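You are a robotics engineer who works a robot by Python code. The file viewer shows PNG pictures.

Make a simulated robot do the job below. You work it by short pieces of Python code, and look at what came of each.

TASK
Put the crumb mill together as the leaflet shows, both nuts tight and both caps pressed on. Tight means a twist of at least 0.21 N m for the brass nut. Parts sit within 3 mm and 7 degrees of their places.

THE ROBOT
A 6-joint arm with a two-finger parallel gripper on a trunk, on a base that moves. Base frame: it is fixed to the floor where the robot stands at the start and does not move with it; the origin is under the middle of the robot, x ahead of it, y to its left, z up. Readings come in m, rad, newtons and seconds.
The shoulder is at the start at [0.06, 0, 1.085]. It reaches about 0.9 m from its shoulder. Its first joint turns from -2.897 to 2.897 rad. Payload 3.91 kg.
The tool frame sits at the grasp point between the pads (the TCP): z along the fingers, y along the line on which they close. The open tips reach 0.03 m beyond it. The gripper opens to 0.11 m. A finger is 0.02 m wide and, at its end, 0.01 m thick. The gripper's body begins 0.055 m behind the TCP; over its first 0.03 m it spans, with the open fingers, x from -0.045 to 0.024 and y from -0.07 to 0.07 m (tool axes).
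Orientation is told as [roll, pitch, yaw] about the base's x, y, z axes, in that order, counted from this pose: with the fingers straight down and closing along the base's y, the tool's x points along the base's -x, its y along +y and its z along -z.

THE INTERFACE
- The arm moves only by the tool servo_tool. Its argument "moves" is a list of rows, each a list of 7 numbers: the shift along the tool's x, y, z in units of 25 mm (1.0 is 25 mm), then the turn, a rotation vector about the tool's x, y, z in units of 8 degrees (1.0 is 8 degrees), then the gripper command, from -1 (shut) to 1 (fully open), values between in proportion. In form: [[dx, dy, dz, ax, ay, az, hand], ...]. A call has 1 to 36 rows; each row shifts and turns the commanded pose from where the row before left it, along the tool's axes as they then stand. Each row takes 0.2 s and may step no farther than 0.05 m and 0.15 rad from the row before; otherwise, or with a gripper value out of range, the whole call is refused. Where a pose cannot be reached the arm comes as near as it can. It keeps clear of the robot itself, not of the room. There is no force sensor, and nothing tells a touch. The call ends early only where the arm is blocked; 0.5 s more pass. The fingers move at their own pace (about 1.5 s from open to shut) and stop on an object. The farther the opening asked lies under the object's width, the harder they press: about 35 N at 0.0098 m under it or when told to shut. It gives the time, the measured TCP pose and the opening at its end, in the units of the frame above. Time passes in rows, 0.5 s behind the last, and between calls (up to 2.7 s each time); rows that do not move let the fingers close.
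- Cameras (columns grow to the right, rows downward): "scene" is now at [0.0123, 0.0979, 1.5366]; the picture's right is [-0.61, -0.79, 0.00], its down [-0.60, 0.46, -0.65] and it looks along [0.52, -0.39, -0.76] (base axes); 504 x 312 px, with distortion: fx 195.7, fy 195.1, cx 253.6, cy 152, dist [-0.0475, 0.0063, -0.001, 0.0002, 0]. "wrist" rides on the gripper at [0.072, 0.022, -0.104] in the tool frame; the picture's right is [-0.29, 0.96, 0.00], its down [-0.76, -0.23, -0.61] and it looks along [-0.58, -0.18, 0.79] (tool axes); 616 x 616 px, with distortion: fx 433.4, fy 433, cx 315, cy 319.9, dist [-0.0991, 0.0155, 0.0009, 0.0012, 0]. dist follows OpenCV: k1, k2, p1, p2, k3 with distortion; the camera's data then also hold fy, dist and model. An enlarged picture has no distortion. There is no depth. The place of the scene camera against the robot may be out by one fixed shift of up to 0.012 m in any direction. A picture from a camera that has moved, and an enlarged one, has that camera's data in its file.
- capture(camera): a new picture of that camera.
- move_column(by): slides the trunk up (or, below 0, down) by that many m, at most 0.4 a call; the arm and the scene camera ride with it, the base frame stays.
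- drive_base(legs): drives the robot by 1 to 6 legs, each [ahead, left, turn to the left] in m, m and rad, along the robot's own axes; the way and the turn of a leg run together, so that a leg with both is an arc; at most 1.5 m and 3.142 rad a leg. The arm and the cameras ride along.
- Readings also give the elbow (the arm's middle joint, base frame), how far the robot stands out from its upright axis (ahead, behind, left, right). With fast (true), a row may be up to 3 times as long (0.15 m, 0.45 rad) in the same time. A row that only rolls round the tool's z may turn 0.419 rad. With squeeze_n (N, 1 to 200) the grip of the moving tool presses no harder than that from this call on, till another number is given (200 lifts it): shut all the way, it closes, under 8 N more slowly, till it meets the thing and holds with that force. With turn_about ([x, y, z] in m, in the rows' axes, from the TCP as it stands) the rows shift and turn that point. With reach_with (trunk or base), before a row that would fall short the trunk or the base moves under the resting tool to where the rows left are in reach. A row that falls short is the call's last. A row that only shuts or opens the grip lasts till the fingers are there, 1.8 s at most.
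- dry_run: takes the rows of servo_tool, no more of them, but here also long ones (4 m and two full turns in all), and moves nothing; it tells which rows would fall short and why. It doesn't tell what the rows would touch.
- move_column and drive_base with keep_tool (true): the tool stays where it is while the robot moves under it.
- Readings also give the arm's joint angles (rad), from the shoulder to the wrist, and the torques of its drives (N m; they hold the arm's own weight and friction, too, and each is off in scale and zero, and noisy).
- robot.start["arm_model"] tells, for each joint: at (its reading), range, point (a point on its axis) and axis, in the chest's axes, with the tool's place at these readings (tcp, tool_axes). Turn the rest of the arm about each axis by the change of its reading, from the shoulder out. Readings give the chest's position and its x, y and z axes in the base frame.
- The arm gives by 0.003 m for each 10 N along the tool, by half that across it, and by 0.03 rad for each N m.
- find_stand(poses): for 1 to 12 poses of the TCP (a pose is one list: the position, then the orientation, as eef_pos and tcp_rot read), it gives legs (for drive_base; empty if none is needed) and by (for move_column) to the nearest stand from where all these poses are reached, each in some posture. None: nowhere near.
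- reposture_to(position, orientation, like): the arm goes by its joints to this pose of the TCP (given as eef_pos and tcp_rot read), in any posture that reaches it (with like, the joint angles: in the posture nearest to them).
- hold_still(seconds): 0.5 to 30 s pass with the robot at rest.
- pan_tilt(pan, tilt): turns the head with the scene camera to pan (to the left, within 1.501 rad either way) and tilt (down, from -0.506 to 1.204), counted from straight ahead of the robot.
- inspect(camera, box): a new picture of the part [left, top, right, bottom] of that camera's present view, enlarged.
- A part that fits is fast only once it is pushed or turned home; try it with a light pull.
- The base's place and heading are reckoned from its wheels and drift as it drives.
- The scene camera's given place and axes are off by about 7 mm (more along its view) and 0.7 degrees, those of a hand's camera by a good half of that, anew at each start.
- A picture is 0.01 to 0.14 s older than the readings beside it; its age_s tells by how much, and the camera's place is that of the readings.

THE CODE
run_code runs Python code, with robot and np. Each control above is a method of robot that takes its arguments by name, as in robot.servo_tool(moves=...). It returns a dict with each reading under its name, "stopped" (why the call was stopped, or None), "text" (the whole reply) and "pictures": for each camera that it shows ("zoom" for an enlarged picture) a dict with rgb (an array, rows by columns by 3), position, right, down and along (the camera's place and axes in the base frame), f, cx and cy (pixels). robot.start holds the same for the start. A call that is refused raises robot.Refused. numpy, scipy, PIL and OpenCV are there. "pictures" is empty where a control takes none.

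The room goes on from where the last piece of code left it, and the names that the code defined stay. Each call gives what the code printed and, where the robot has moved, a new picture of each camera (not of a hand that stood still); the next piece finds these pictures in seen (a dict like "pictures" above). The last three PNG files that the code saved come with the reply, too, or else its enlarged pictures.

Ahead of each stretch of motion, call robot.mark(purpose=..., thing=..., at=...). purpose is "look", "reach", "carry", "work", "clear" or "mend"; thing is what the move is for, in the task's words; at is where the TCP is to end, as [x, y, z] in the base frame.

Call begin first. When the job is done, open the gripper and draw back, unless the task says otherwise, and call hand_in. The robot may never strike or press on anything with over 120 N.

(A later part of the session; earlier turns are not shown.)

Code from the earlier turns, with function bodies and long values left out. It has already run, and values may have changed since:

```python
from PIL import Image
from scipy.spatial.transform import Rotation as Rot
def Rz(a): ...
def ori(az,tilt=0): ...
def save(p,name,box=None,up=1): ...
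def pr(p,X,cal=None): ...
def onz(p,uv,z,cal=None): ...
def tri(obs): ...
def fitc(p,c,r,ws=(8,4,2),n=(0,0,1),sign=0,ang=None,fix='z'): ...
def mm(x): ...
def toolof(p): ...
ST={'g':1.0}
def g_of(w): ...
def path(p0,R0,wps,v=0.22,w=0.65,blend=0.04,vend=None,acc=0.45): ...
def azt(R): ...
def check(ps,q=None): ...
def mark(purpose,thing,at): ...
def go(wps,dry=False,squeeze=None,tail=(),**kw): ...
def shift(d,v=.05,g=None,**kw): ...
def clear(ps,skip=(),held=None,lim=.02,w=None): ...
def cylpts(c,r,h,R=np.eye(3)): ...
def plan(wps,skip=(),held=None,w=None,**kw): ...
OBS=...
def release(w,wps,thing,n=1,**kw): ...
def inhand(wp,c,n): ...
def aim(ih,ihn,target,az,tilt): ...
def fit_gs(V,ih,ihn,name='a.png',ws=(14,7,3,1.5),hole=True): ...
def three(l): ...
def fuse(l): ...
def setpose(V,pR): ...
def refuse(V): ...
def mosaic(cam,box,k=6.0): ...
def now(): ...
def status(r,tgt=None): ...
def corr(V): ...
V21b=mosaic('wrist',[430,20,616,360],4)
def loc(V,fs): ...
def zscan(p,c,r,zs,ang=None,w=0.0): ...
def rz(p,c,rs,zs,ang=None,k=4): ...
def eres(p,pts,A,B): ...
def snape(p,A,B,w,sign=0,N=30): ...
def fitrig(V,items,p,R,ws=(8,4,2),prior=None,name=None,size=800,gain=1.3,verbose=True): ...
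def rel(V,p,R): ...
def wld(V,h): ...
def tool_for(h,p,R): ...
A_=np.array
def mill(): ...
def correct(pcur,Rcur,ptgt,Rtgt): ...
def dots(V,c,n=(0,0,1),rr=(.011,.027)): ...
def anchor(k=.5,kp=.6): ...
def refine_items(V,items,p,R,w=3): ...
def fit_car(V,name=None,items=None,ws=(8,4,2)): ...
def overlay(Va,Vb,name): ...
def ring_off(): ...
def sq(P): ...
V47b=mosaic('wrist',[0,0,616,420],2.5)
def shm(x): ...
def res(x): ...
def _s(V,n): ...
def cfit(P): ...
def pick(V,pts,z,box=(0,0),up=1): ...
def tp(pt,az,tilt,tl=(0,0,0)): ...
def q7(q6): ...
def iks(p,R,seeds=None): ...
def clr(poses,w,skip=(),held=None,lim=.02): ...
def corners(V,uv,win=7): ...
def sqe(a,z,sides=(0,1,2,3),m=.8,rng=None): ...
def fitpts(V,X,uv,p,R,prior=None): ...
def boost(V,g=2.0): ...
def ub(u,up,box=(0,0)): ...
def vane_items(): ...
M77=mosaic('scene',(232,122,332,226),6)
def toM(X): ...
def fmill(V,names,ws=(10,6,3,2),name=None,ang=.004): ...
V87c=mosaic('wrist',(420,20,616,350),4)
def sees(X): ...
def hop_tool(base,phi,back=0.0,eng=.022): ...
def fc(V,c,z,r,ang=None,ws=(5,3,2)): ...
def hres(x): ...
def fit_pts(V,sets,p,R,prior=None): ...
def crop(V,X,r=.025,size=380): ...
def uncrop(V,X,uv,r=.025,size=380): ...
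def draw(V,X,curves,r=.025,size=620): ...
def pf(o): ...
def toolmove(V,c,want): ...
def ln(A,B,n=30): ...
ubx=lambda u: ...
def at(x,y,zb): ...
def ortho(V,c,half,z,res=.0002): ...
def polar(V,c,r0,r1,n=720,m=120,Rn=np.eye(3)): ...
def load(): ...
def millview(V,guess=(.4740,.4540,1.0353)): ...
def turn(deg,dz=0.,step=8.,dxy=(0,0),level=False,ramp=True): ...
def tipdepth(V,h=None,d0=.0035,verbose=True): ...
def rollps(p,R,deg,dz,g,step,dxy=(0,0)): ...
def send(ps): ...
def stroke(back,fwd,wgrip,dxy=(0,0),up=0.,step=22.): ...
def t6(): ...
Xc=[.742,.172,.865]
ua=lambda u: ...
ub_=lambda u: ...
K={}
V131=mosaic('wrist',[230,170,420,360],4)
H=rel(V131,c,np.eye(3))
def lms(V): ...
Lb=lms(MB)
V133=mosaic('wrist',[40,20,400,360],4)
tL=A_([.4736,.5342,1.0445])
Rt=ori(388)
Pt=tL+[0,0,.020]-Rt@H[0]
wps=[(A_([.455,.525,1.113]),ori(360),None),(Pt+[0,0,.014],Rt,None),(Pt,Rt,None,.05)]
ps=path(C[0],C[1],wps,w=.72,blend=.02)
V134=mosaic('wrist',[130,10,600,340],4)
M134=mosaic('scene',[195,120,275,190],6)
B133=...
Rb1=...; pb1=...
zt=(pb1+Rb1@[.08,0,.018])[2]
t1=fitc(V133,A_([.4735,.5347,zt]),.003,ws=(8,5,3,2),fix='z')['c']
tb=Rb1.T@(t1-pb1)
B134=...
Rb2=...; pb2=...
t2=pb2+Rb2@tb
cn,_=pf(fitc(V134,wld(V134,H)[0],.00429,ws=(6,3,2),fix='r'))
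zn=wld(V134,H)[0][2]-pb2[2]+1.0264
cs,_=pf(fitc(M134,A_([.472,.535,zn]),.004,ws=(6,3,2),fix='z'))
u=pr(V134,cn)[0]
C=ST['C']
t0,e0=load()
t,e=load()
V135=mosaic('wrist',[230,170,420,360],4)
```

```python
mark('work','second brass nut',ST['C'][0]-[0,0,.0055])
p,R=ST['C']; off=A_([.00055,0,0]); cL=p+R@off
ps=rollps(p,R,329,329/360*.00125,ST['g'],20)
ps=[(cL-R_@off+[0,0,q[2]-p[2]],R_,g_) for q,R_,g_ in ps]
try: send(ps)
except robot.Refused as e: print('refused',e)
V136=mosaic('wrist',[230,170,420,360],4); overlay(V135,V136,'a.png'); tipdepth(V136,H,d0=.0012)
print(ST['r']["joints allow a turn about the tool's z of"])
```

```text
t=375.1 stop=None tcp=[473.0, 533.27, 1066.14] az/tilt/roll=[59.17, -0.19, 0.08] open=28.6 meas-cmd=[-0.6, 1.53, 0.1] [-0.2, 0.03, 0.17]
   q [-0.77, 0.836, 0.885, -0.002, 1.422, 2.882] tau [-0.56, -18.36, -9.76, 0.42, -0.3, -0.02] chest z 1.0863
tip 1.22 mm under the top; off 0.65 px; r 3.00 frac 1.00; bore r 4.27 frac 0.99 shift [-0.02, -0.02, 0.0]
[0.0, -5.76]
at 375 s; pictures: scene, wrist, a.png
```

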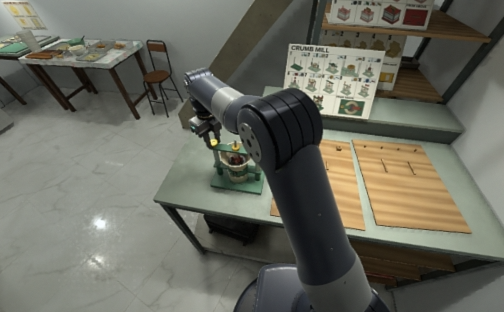

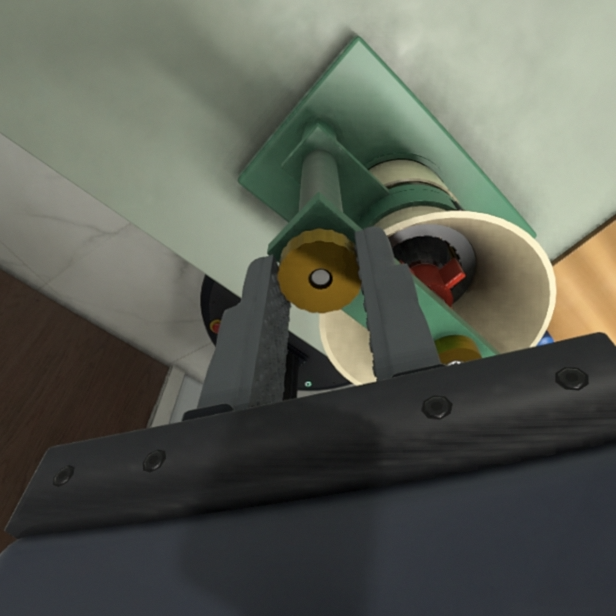

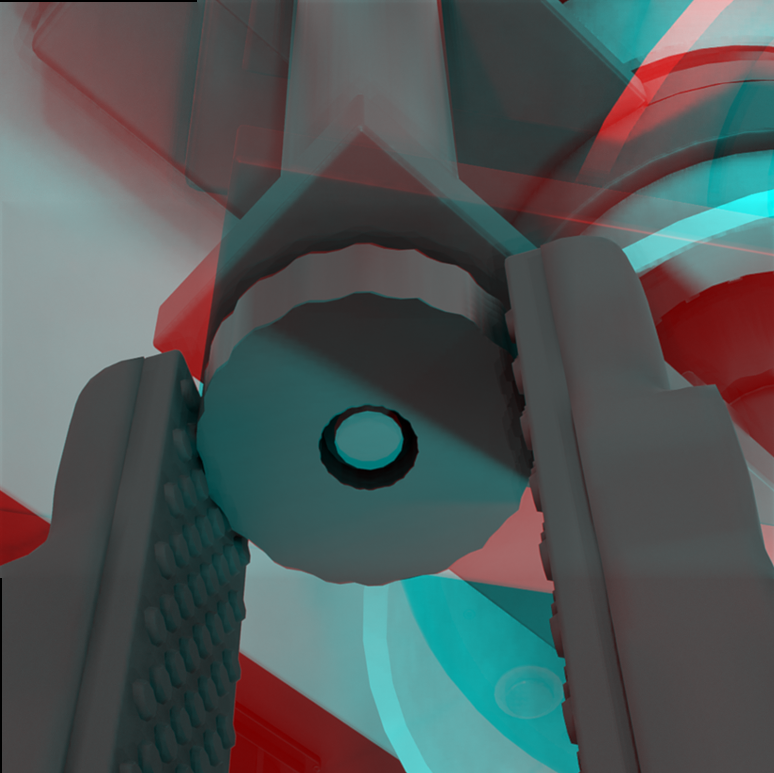

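```python
p,R=ST['C']; dxy=(cL-p)[:2]-A_([.0001,.0002]); Hn=H; dep=.00122
for k in range(3):
    stroke(329,329,.0235,dxy=dxy if k==0 else (0,0),up=.0003 if k==0 else 0.)
    Vn=mosaic('wrist',[230,170,420,360],4)
    c,_=pf(fitc(Vn,wld(Vn,(A_([0,-.0001,.0200]),H[1]))[0],.00429,ws=(16,10,6,3,2),fix='z')); Hn=rel(Vn,c,wld(Vn,H)[1]); print(mm(Hn[0]))
    dep=tipdepth(Vn,Hn,d0=dep-.0011)
    if t6()>.12 or dep<-.0022: break
save(Vn,'a.png')
M137=mosaic('scene',[195,120,275,190],6); overlay(M134,M137,'b.png'); save(np.array(Image.open('b.png')),'b.png',up=2)
```

```text
33 rows
t=382.9 stop=None tcp=[473.35, 534.61, 1062.35] az/tilt/roll=[59.16, 0.4, -0.01] open=29.2 meas-cmd=[-0.44, 2.59, -2.84] [0.35, -0.2, 0.16]
   q [-0.768, 0.831, 0.902, 0.002, 1.401, 2.88] tau [0.75, -20.47, -7.99, -0.13, 0.75, 0.08] chest z 1.0847
[473.0, 534.75, 1042.35] r 3.65 frac 0.57 rms 0.46
[-0.2, -0.37, 20.0]
tip 0.11 mm under the top; off 0.40 px; r 3.03 frac 0.90; bore r 4.32 frac 1.00 shift [-0.38, -0.63, 0.0]
33 rows
t=390.8 stop=None tcp=[472.96, 534.36, 1062.05] az/tilt/roll=[59.1, 0.09, 0.16] open=27.5 meas-cmd=[-0.82, 2.34, -2.0] [-0.01, -0.19, 0.1]
   q [-0.77, 0.834, 0.899, -0.002, 1.405, 2.883] tau [1.18, -20.17, -9.25, -0.17, 0.14, 0.04] chest z 1.0847
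[472.41, 533.95, 1042.04] r 4.29 frac 0.90 rms 0.52
[-0.67, -0.32, 20.0]
tip -1.00 mm under the top; off 0.27 px; r 3.01 frac 0.99; bore r 4.28 frac 0.91 shift [-0.01, -0.01, 0.0]
33 rows
t=398.6 stop=None tcp=[472.37, 534.29, 1059.72] az/tilt/roll=[59.31, -0.07, -0.11] open=27.4 meas-cmd=[-1.42, 2.27, -3.18] [-0.01, 0.13, 0.31]
   q [-0.768, 0.838, 0.897, 0.002, 1.407, 2.878] tau [1.0, -20.79, -9.82, -0.03, 0.01, -0.01] chest z 1.0847
[471.68, 534.0, 1039.72] r 4.34 frac 0.84 rms 0.43
[-0.57, -0.41, 20.0]
tip -2.08 mm under the top; off 0.05 px; r 3.00 frac 0.97; bore r 4.34 frac 0.85 shift [-0.0, -0.0, 0.0]
at 399 s; pictures: scene, wrist, a.png, b.png
```

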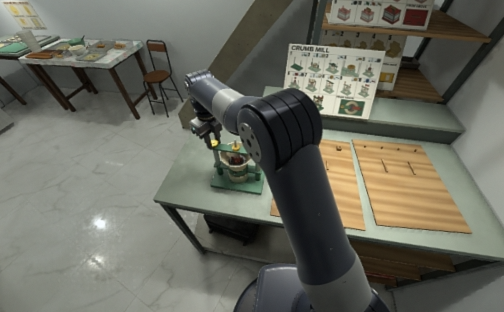

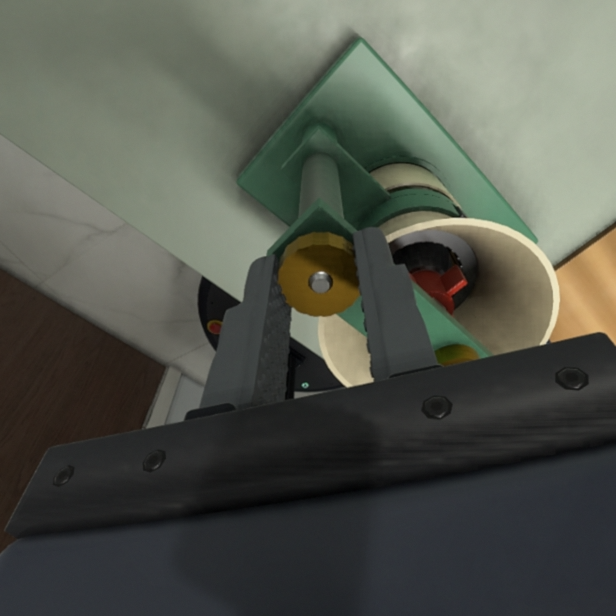

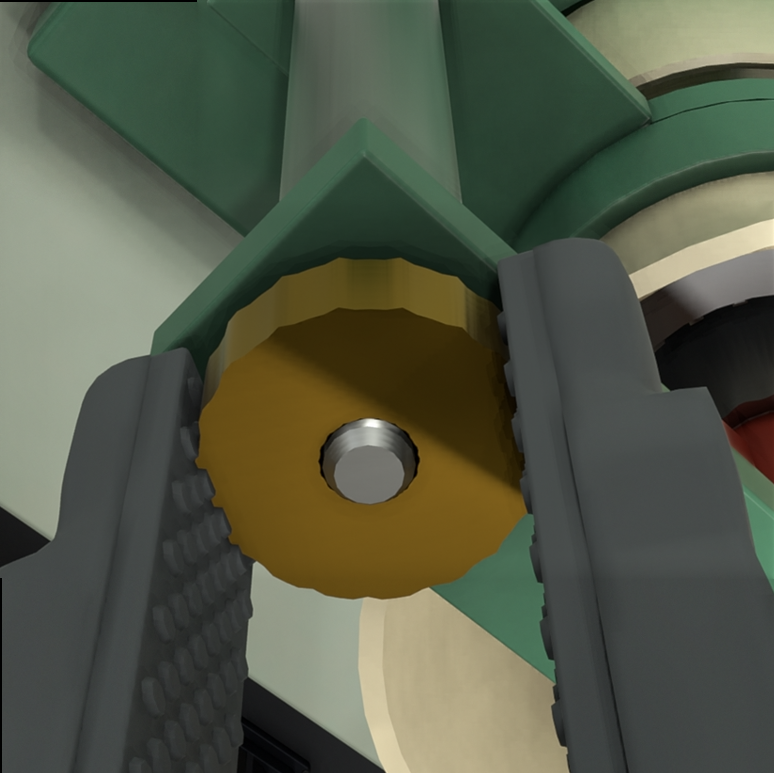

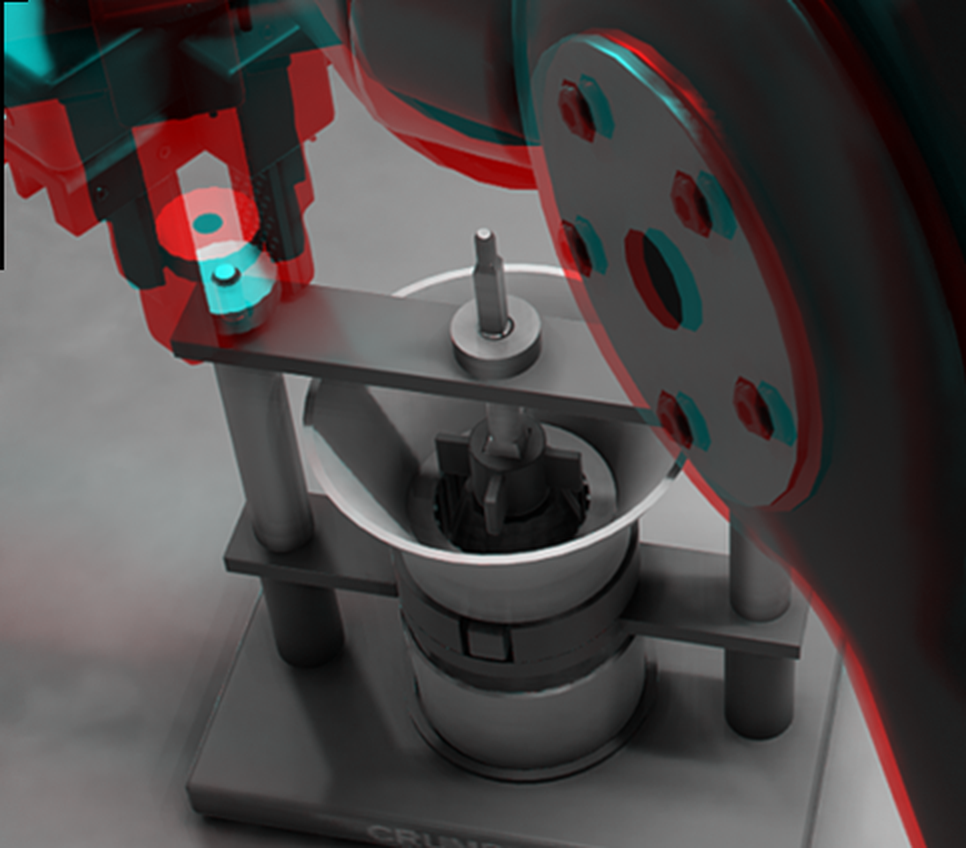

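```python
stroke(315,220,.016,dxy=(-.0001,-.0002),up=.0008,step=20); tot=220; T6=[t6()]
while t6()<.36 and tot<314:
    st=min(24 if tot<260 else 12,315-tot)
    p,R=ST['C']; send(rollps(p,R,st,st/360*.00125+(.0006 if tot==220 else 0),ST['g'],8)); tot+=st; T6.append(t6())
print('turned',tot,'torque',T6)
V138=mosaic('wrist',[230,170,420,360],4); save(V138,'a.png')
c,_=pf(fitc(V138,wld(V138,Hn)[0],.00429,ws=(16,10,6,3,2),fix='z')); Hn=rel(V138,c,wld(V138,H)[1]); tipdepth(V138,Hn,d0=-.003)
M138=mosaic('scene',[195,120,275,190],6); overlay(M134,M138,'b.png'); save(np.array(Image.open('b.png')),'b.png',up=2)
```

```text
29 rows
t=405.6 stop=None tcp=[473.78, 534.19, 1061.36] az/tilt/roll=[154.68, -0.23, 0.02] open=26.9 meas-cmd=[0.09, 2.37, -1.58] [-0.08, -0.22, 0.68]
   q [-0.768, 0.836, 0.897, -0.003, 1.405, 1.213] tau [2.53, -20.45, -8.79, -0.52, 0.62, 0.18] chest z 1.0847
t=406.5 stop=None tcp=[473.64, 534.52, 1061.03] az/tilt/roll=[130.35, -0.04, 0.22] open=26.9 meas-cmd=[-0.04, 2.71, -1.23] [0.11, -0.19, 0.35]
   q [-0.768, 0.836, 0.899, 0.0, 1.401, 1.637] tau [0.58, -17.8, -6.47, 0.3, 0.61, 0.23] chest z 1.0848
t=407.4 stop=None tcp=[473.65, 534.26, 1060.99] az/tilt/roll=[106.72, -0.05, 0.21] open=26.9 meas-cmd=[-0.03, 2.44, -1.18] [0.01, -0.21, 0.72]
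   q [-0.768, 0.836, 0.897, -0.002, 1.403, 2.051] tau [1.37, -18.94, -8.65, -0.02, 0.05, 0.22] chest z 1.0847
t=408.1 stop=None tcp=[473.39, 533.96, 1060.91] az/tilt/roll=[94.9, -0.13, 0.16] open=26.9 meas-cmd=[-0.3, 2.14, -1.22] [-0.12, -0.17, 0.9]
   q [-0.768, 0.836, 0.899, -0.003, 1.405, 2.257] tau [0.82, -18.4, -7.56, 0.11, 0.78, 0.26] chest z 1.0847
t=408.8 stop=None tcp=[473.01, 533.96, 1060.78] az/tilt/roll=[83.02, -0.11, 0.04] open=26.8 meas-cmd=[-0.68, 2.14, -1.31] [-0.11, -0.02, 1.02]
   q [-0.768, 0.838, 0.897, -0.002, 1.407, 2.464] tau [1.4, -18.26, -8.69, 0.11, 0.15, 0.42] chest z 1.0847
turned 292 torque [0.18, 0.23, 0.22, 0.26, 0.42]
[472.72, 533.73, 1040.78] r 4.24 frac 0.62 rms 0.44
tip -2.17 mm under the top; off 0.16 px; r 2.97 frac 0.99; bore r 4.24 frac 0.62 shift [0.0, -0.0, 0.0]
at 409 s; pictures: scene, wrist, a.png, b.png
```

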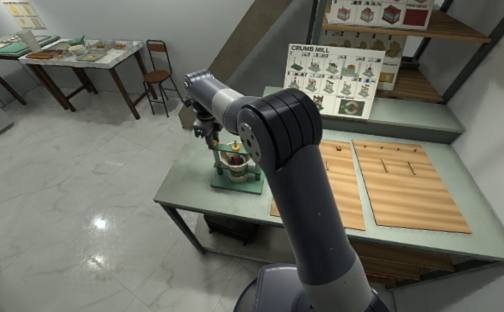

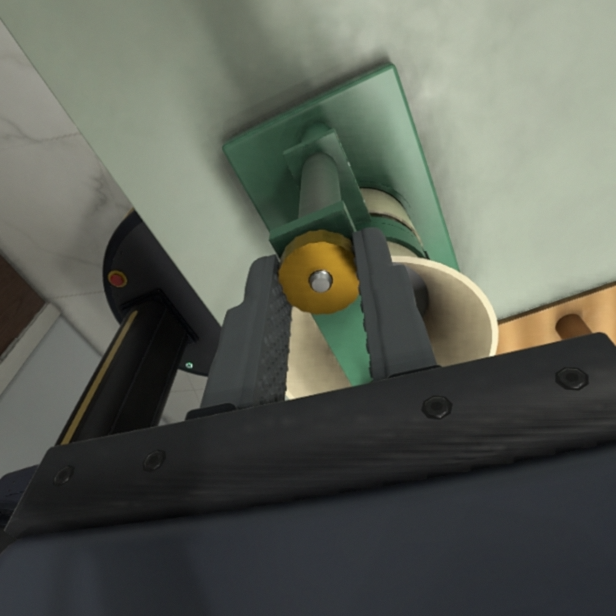

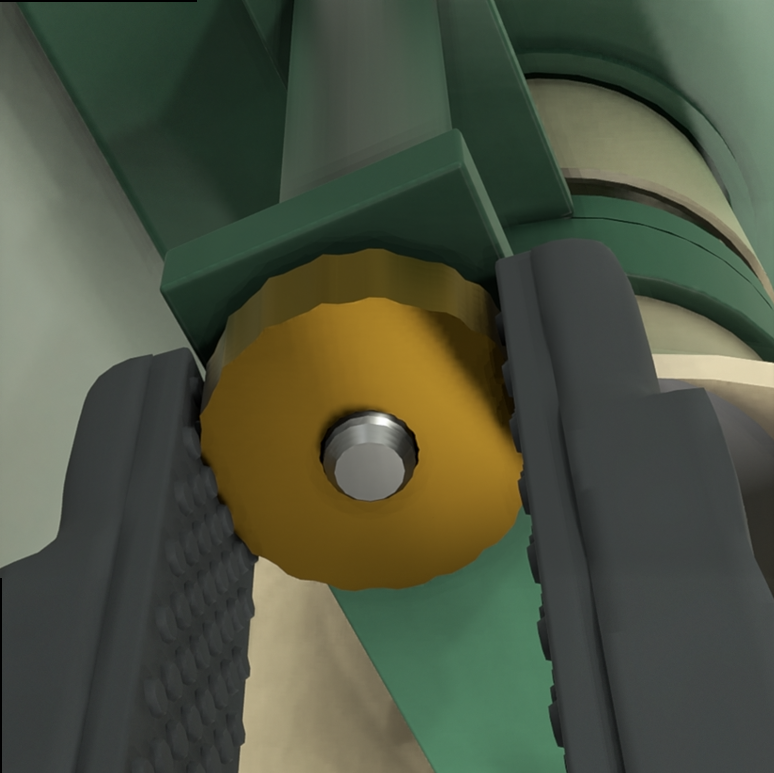

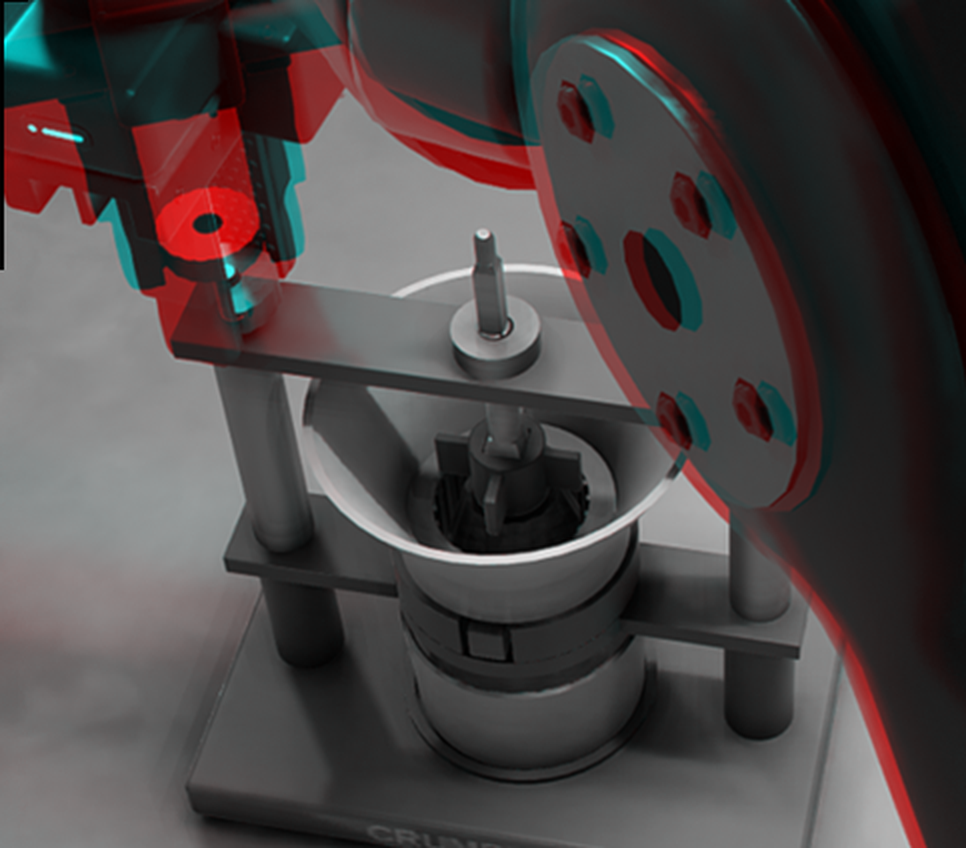

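```python
OBS['nutL']=(.4736,.5341,.015,1.02,1.0445)
dA=K['pinbase']-K['hub']; dA/=np.linalg.norm(dA); yA=np.cross([0,0,1.],dA); yA/=np.linalg.norm(yA); nA_=np.cross(dA,yA)
Rcr=np.c_[dA,yA,nA_]; pcr=K['hub']+A_([.00025,-.0006,0])
Rg=np.c_[dA,-yA,-nA_]; print(np.linalg.det(Rg),azt(Rg))
Pg=pcr+.024*dA+.021*nA_; print(mm(Pg))
C=ST['C']; print(azt(C[1]))
wps=[(C[0]+[0,0,.05],C[1],None),(A_([.60,.40,1.105]),ori(88,-4),g_of(.036)),(Pg+.085*nA_,Rg,g_of(.032)),(Pg+.022*nA_,Rg,g_of(.032),.08)]
plan(wps,w=.04,blend=.03,skip=('crank','crankpin'))
```

```text
1.0 (np.float64(96.94), np.float64(-12.88), np.float64(-0.0))
[742.39, 163.33, 890.43]
(np.float64(82.0), np.float64(0.0), np.float64(-0.0))
18 rows
[[-0.76  0.82  0.88  0.    1.43  2.48  0.    0.03]
 [-0.76  0.81  0.83  0.    1.5   2.47  0.    0.07]
 [-0.71  0.81  0.79 -0.01  1.55  2.41  0.    0.06]
 [-0.64  0.83  0.76 -0.02  1.57  2.31  0.    0.09]
 [-0.57  0.86  0.71 -0.04  1.59  2.22  0.    0.09]
 [-0.51  0.9   0.65 -0.05  1.62  2.13  0.    0.09]
 [-0.45  0.94  0.61 -0.07  1.62  2.04  0.    0.08]
 [-0.39  0.98  0.61 -0.1   1.6   1.97  0.    0.08]
 [-0.34  1.02  0.59 -0.12  1.57  1.89  0.    0.07]
 [-0.29  1.07  0.55 -0.15  1.55  1.82  0.    0.07]
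 [-0.24  1.13  0.49 -0.17  1.55  1.75  0.    0.07]
 [-0.19  1.21  0.4  -0.2   1.55  1.68  0.    0.09]
 [-0.15  1.29  0.31 -0.21  1.56  1.62  0.    0.1 ]
 [-0.14  1.32  0.28 -0.22  1.55  1.6   0.    0.03]
 [-0.13  1.34  0.28 -0.22  1.53  1.59  0.    0.02]
 [-0.12  1.35  0.29 -0.22  1.5   1.59  0.    0.03]
 [-0.12  1.37  0.3  -0.22  1.47  1.6   0.    0.03]
 [-0.12  1.38  0.31 -0.23  1.45  1.6   0.    0.02]] max err/step 0.0 0.1
every row is in reach
clearance mm: {'nutL/finger': (4.6, 0.0), 'rodL/finger': (16.0, 0.0), 'bar10/finger': (16.3, 0.0), 'bar11/finger': (16.4, 0.0), 'bar12/finger': (16.7, 0.0), 'bar9/finger': (19.4, 0.0), 'shaft/finger': (19.5, 0.18)}
at 409 s; pictures: scene, wrist
```

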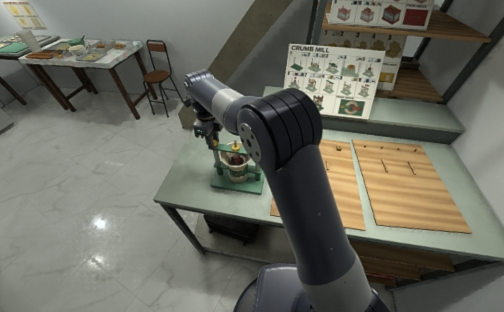

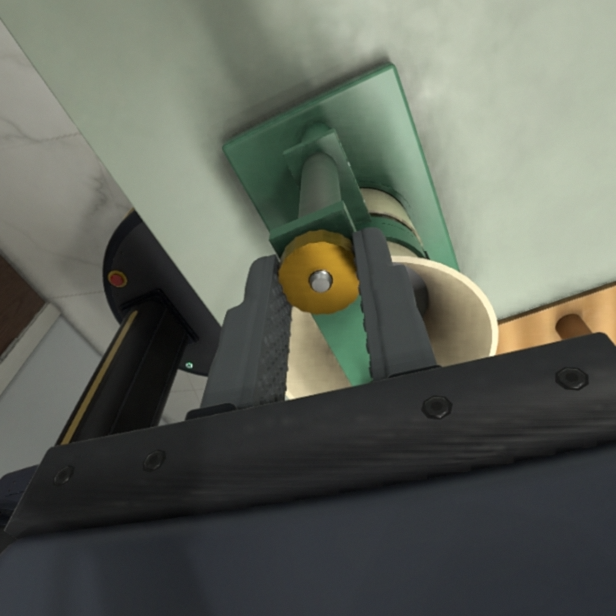

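```python
release(.042,[wps[0]],'second brass nut')
anchor(kp=.5,k=0)
mark('reach','crank',Pg)
go(wps[1:],blend=.03)
V139=mosaic('wrist',[150,0,470,400],4); save(V139,'a.png')
M139=mosaic('scene',[195,120,275,200],6); save(M139,'b.png',up=2.5)
```

```text
t=410.4 stop=None tcp=[474.82, 533.25, 1110.6] az/tilt/roll=[82.49, -0.08, 0.09] open=42.2 meas-cmd=[1.13, 1.43, -1.49] [-0.09, -0.08, 0.49]
   q [-0.766, 0.81, 0.794, -0.002, 1.536, 2.471] tau [1.05, -19.66, -9.96, 0.06, 0.04, -0.04] chest z 1.0847
t=414.9 stop=None tcp=[744.05, 171.51, 909.29] az/tilt/roll=[97.03, -12.81, 0.14] open=32.5 meas-cmd=[2.26, 3.31, -2.58] [0.09, -0.13, 0.1]
   q [-0.124, 1.389, 0.3, -0.225, 1.452, 1.602] tau [0.6, -25.09, -9.52, -0.29, 0.09, 0.06] chest z 1.0851
at 415 s; pictures: scene, wrist, a.png, b.png
```

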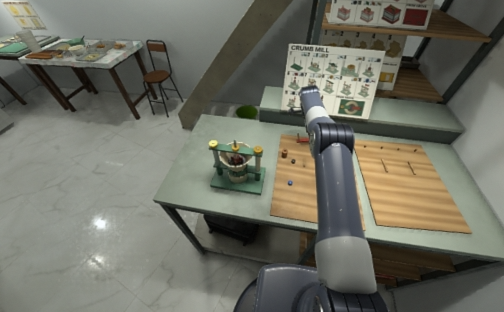

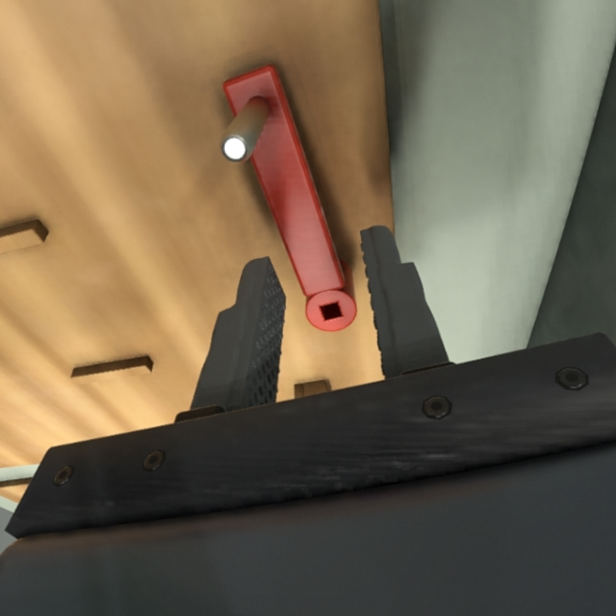

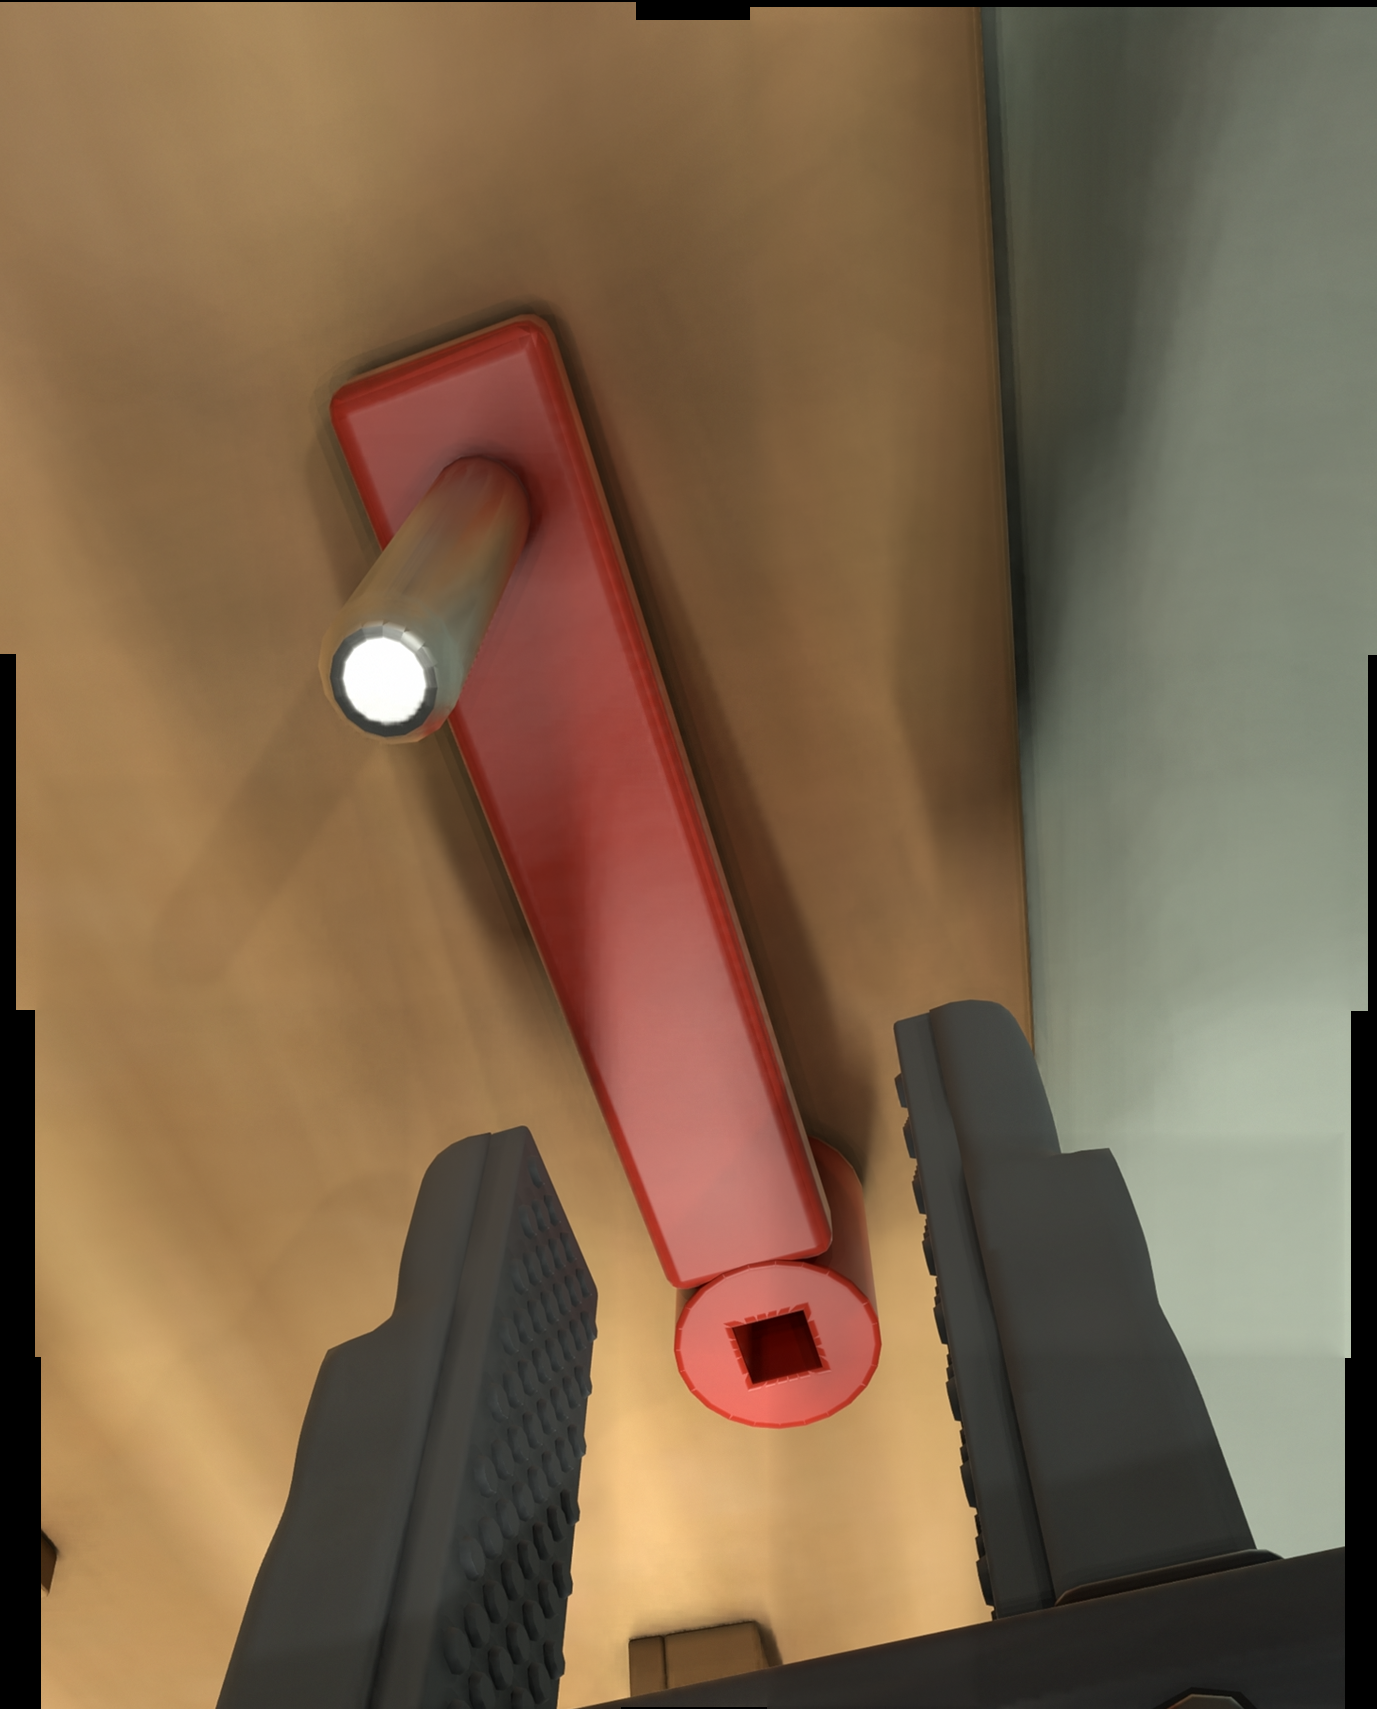

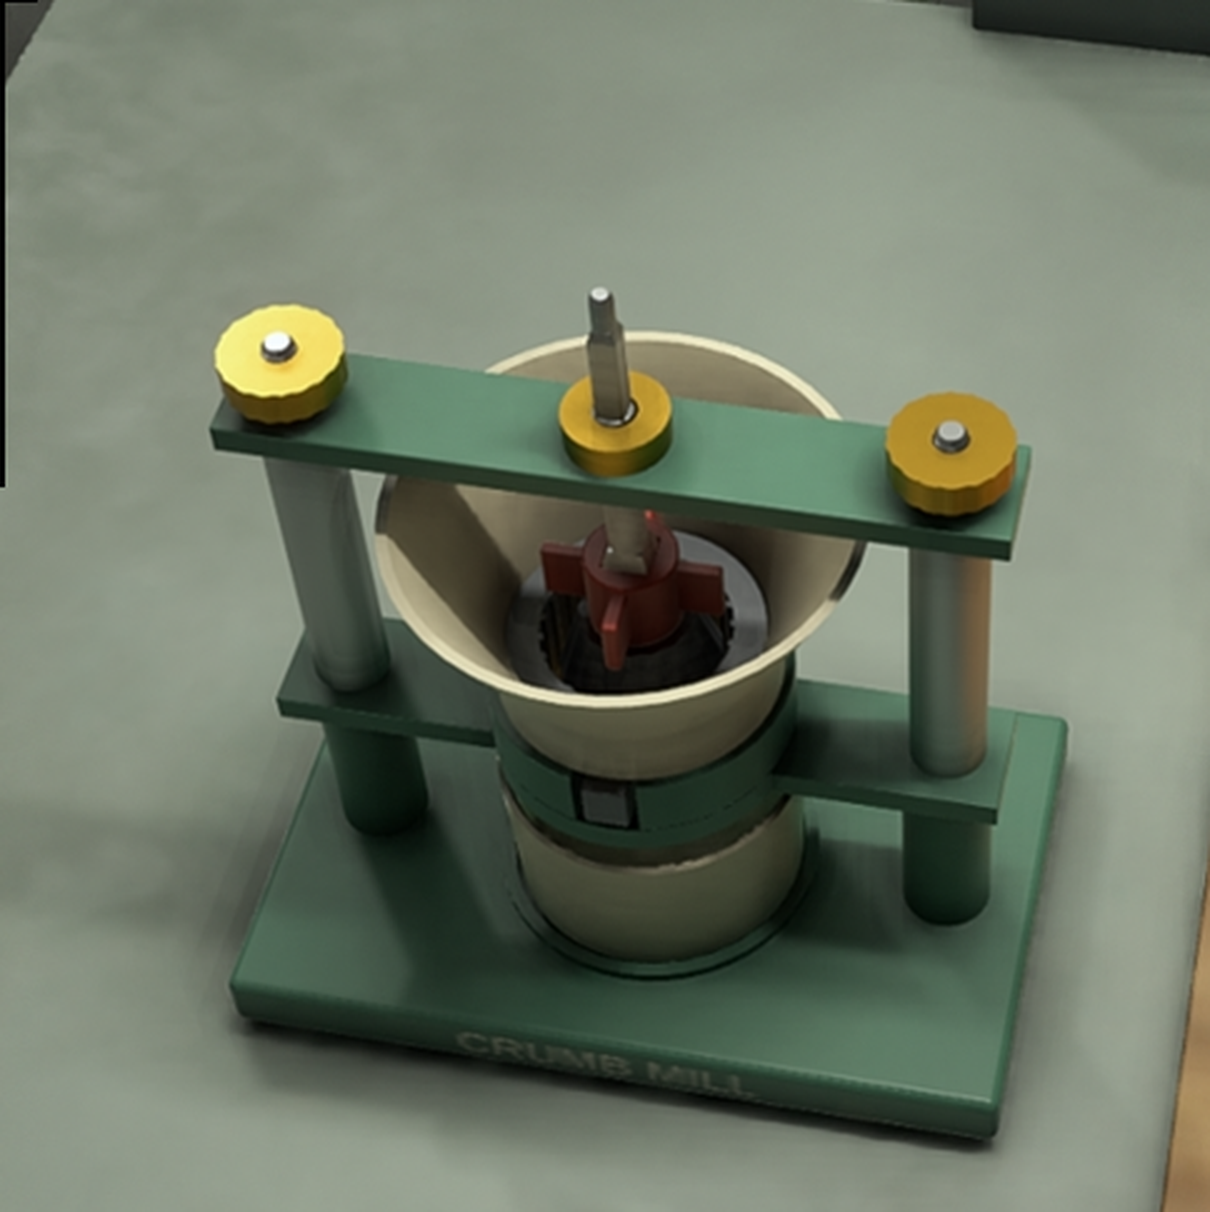

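```python
dr=A_([.00025,-.0006,0])
def sh(V): W_=dict(V); W_['position']=V['position']+dr; return W_
V87d,M77d,V47d,V21d=sh(V87c),sh(M77),sh(V47b),sh(V21b)
K2={}
for n,a,b,c_,d_,e_ in [('hub',(744,299),(711,1314),(778,1347),(1124-900,564),(752,295)),('pintop',(101,403),(68,1146),(385,681),None,(110,386))]:
    obs=[(V87d,ua(a)[1]),(M77d,ub_(b)[1]),(V139,A_(c_)),(V21d,uncrop(V21b,Xc,e_,.065,900))]+([(V47d,uncrop(V47b,Xc,d_,.065,900))] if d_ else [])
    X,e=tri(obs); K2[n]=X; print(n,mm(X),e)
print(mm(Rcr.T@(K2['pintop']-K2['hub'])))
CR=[('c',A_([0,0,-.0004]),.011,0,np.linspace(75,285,50)),('c',A_([.085,0,.0462]),.00235,0,None),('e',A_([.015,.008,-.001]),A_([.065,.008,-.001]),0),('e',A_([.015,-.008,-.007]),A_([.09,-.008,-.007]),0)]+sqe(.0039,-.0005,m=.7)+[('l',A_([.085,0,0]),.004,np.linspace(.006,.04,12),(0,1))]
try: p,R=fitrig(V139,CR[:-1],K2['hub'],Rcr,ws=(14,8,4,2),prior=[.003]*3+[.02]*3,name='a.png',size=1500)[:2]
except Exception as e: print(e)
print('rel',mm(rel(V139,p,R)[0]))
```

```text
hub [744.84, 135.54, 876.32] [np.float64(0.49), np.float64(0.31), np.float64(0.32), np.float64(0.04), np.float64(0.19)]
pintop [733.38, 227.72, 903.53] [np.float64(0.63), np.float64(0.39), np.float64(0.42), np.float64(0.12)]
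[84.48, 0.24, 47.23]
rig [744.61, 134.76, 876.43] yaw 96.46 lean [-2.47 12.85] [(50, 0.76, -0.6), (32, 0.66, 0.1), (13, 0.77, 0.3), (24, 0.46, -0.7), (30, 1.0, 0.6), (30, 1.0, -0.1), (30, 1.0, -0.0), (30, 1.0, -0.0)]
rel [-28.35, -4.03, 40.13]
at 415 s; pictures: a.png
```

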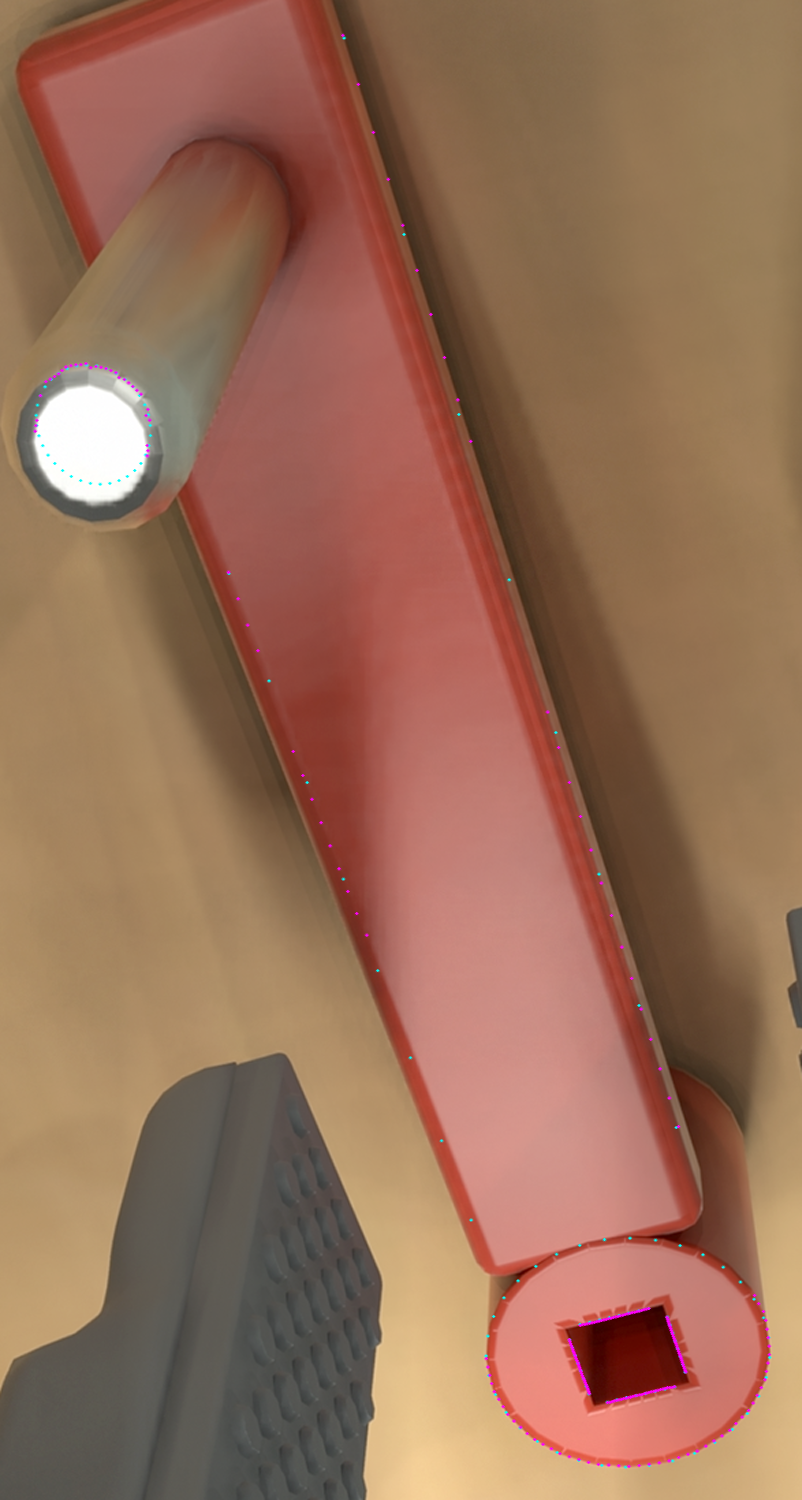

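```python
ph=onz(V139,(778,1347),.8763); ptp=onz(V139,(385,681),.9035); print(mm(ph),mm(ptp),mm(Rcr.T@(ptp-ph)))
v=Rcr.T@(ptp-ph); Rc1=Rcr@Rz(np.degrees(np.arctan2(v[1],v[0])))
pt_,Rt_=toolof(V139)
Rw=Rc1@np.diag([1,-1,-1.]); Pw=ph-Rw@A_([-.0235,-.0002,.0212])
Pc,Rc_=correct(pt_,Rt_,Pw,Rw); C=ST['C']; print(mm(Pc-C[0]),np.degrees(Rot.from_matrix(Rc_@C[1].T).as_rotvec()).round(2))
go([(Pc+.011*nA_,Rc_,g_of(.028),.05),(Pc,Rc_,g_of(.025),.04)],blend=.003,tail=[g_of(.008)])
V140=mosaic('wrist',[150,0,470,400],4); save(V140,'a.png')
```

```text
[744.76, 135.04, 876.3] [733.3, 227.23, 903.5] [84.5, 0.25, 47.22]
[-2.49, -9.02, -17.55] [-0.09  0.16  0.07]
t=416.5 stop=None tcp=[741.02, 161.11, 892.78] az/tilt/roll=[97.05, -12.9, 0.03] open=17.1 meas-cmd=[1.72, 1.92, -1.54] [0.07, -0.2, 0.05]
   q [-0.11, 1.391, 0.347, -0.229, 1.403, 1.599] tau [0.65, -25.03, -9.18, -0.24, 0.01, 0.05] chest z 1.0851
at 417 s; pictures: scene, wrist, a.png
```

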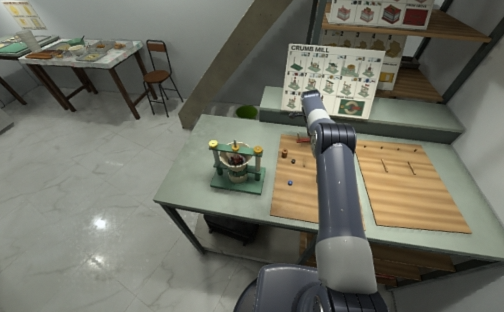

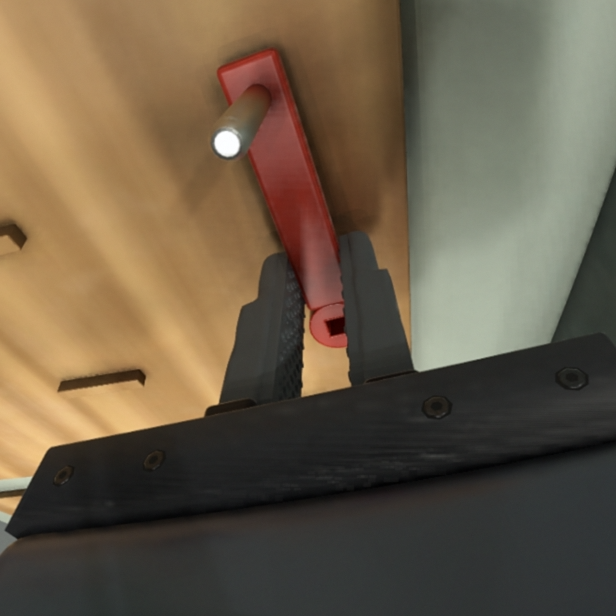

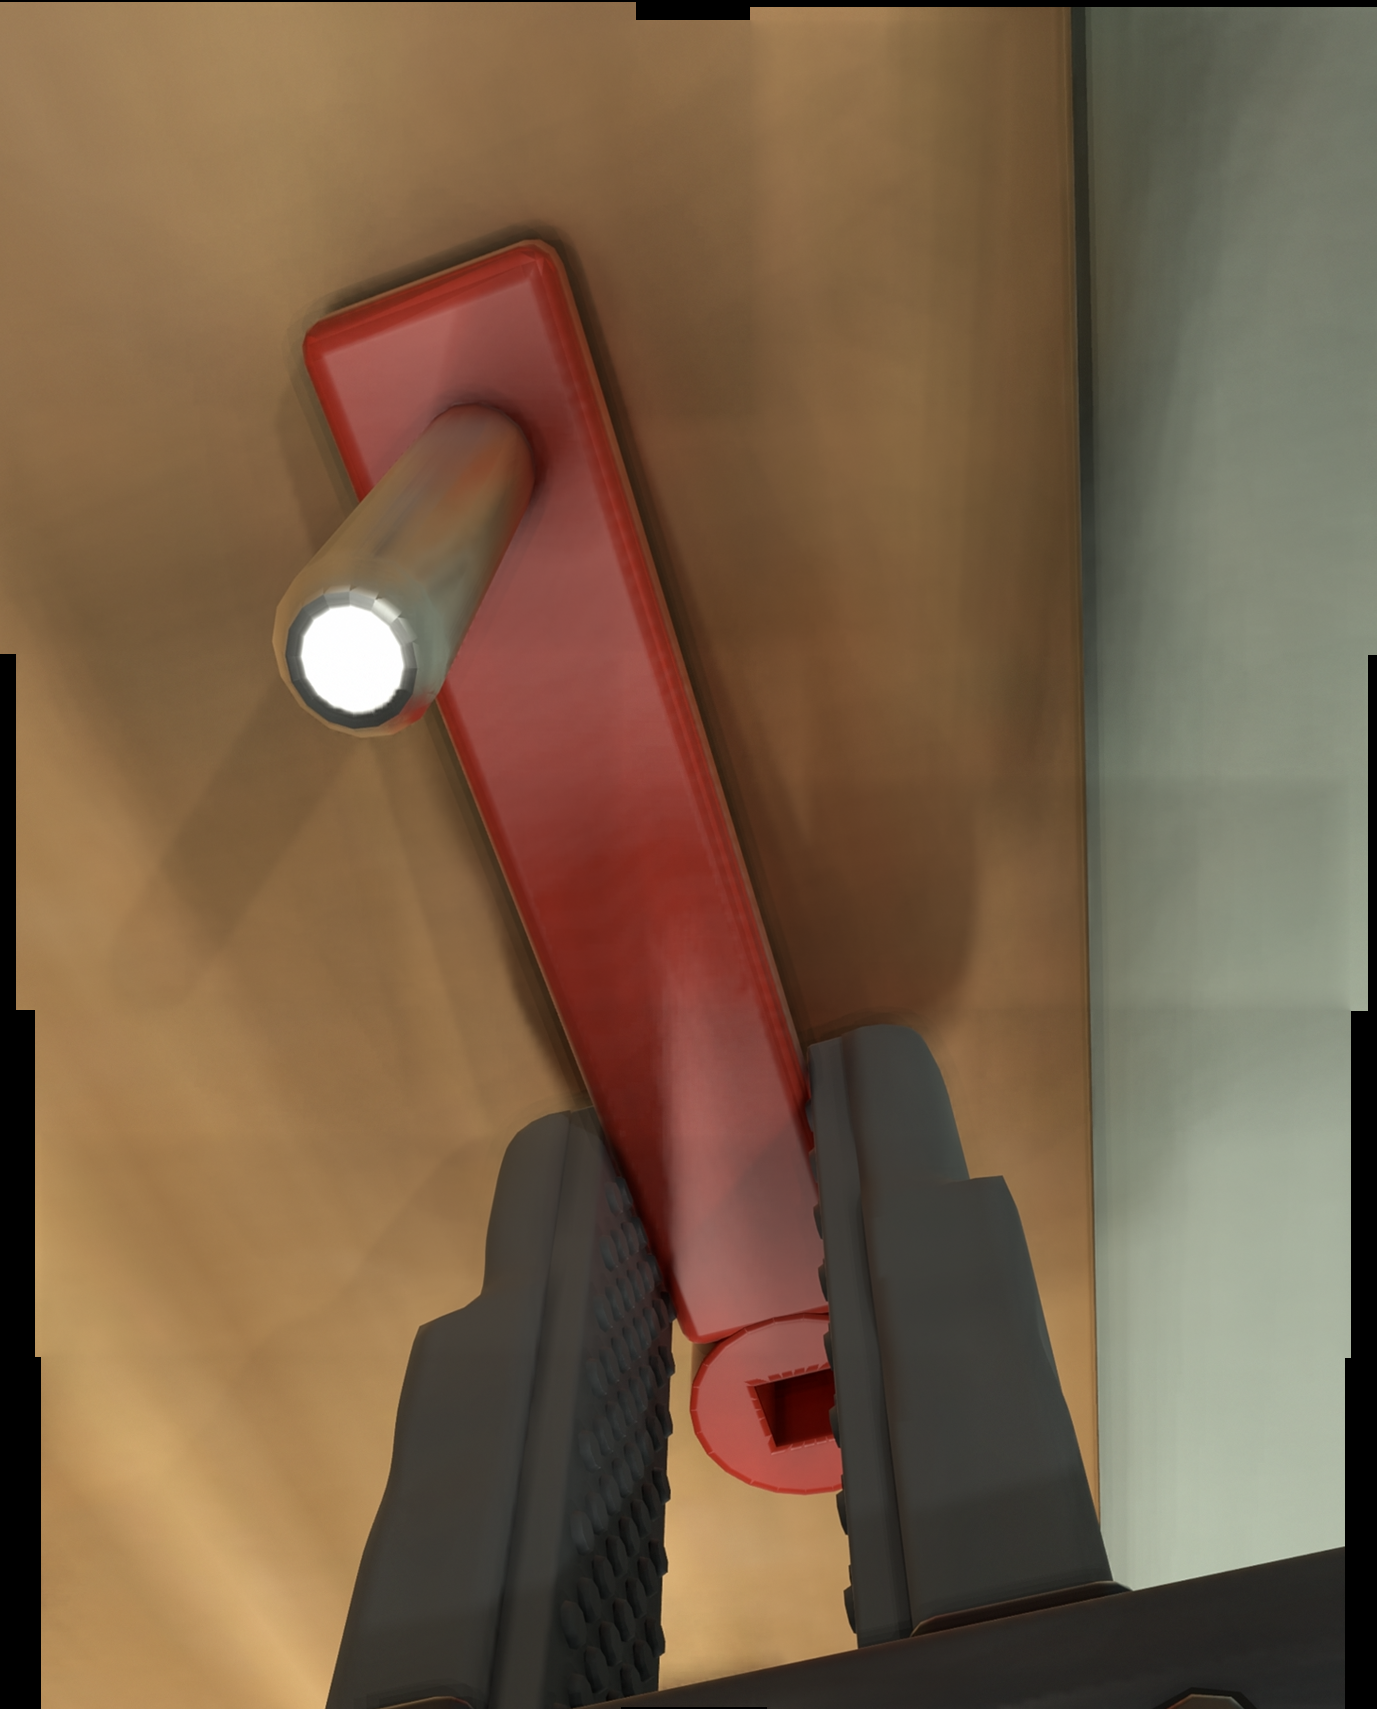

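```python
pinC=Rc1.T@(ptp-ph)
o=fitc(V139,ptp,.0023,ws=(6,3,2),n=Rc1[:,2],fix='z'); pf(o); rp=o['r']; pinC=Rc1.T@(o['c']-ph); print(mm(pinC))
o=fitc(V139,ph-Rc1[:,2]*.0005,.011,ws=(6,3,2),n=Rc1[:,2],ang=np.linspace(75,285,50),fix='z'); pf(o); print(mm(Rc1.T@(o['c']-ph)))
def onplane(V,uv,p,n):
    a=onz(V,uv,p[2]); c0=V['position']; d=a-c0; return c0+d*((p-c0)@n)/(d@n)
for u in ((731,1328),(804,1311),(823,1368),(752,1385)): print(mm(Rc1.T@(onplane(V139,u,ph-Rc1[:,2]*.0005,Rc1[:,2])-ph)))
def CRM(hub):
    return [('c',A_([0,0,-.0005]),.011,0,hub),('c',pinC,rp,0,None)]+sqe(.0039,-.0005,sides=(0,1,2),m=.7,rng={0:(-.1,.7),2:(-.7,.1)})+[('c',A_([pinC[0],0,0]),.004,0,np.linspace(-60,30,15))]
p,R=fitrig(V139,CRM(np.linspace(75,285,50)),ph,Rc1,ws=(6,3,2),prior=[.002]*3+[.01]*3)[:2]
pC,RC=fitrig(V140,CRM(np.linspace(50,175,40)),ph,Rc1,ws=(16,10,6,3,2),prior=[.002]*3+[.01]*3,name='a.png',size=1400)[:2]
H=rel(V140,pC,RC); print(mm(H[0]),np.degrees(Rot.from_matrix(H[1]@np.diag([1,-1,-1])).as_rotvec()).round(2))
```

```text
[733.24, 227.24, 903.5] r 2.31 frac 0.94 rms 0.41
[84.52, 0.05, 47.23]
[744.74, 134.59, 875.81] r 11.08 frac 0.92 rms 0.42
[-0.32, 0.08, -0.57]
[3.51, 4.13, -0.5]
[3.34, -3.79, -0.5]
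[-4.49, -3.75, -0.5]
[-4.44, 4.16, -0.5]
rig [744.6, 134.48, 876.2] yaw 97.03 lean [-1.71 13.06] [(50, 0.96, -0.3), (72, 0.9, 0.3), (30, 1.0, 0.4), (30, 1.0, -0.1), (30, 1.0, 0.1), (13, 0.85, -0.0)]
rig [744.06, 133.26, 875.93] yaw 97.04 lean [-1.71 13.85] [(40, 0.57, -0.7), (27, 0.56, 0.1), (30, 0.97, 0.9), (30, 1.0, -0.1), (22, 1.0, 0.1), (13, 1.0, -0.0)]
[-23.53, -0.42, 22.68] [ 0.03 -1.2   0.  ]
at 417 s; pictures: a.png
```

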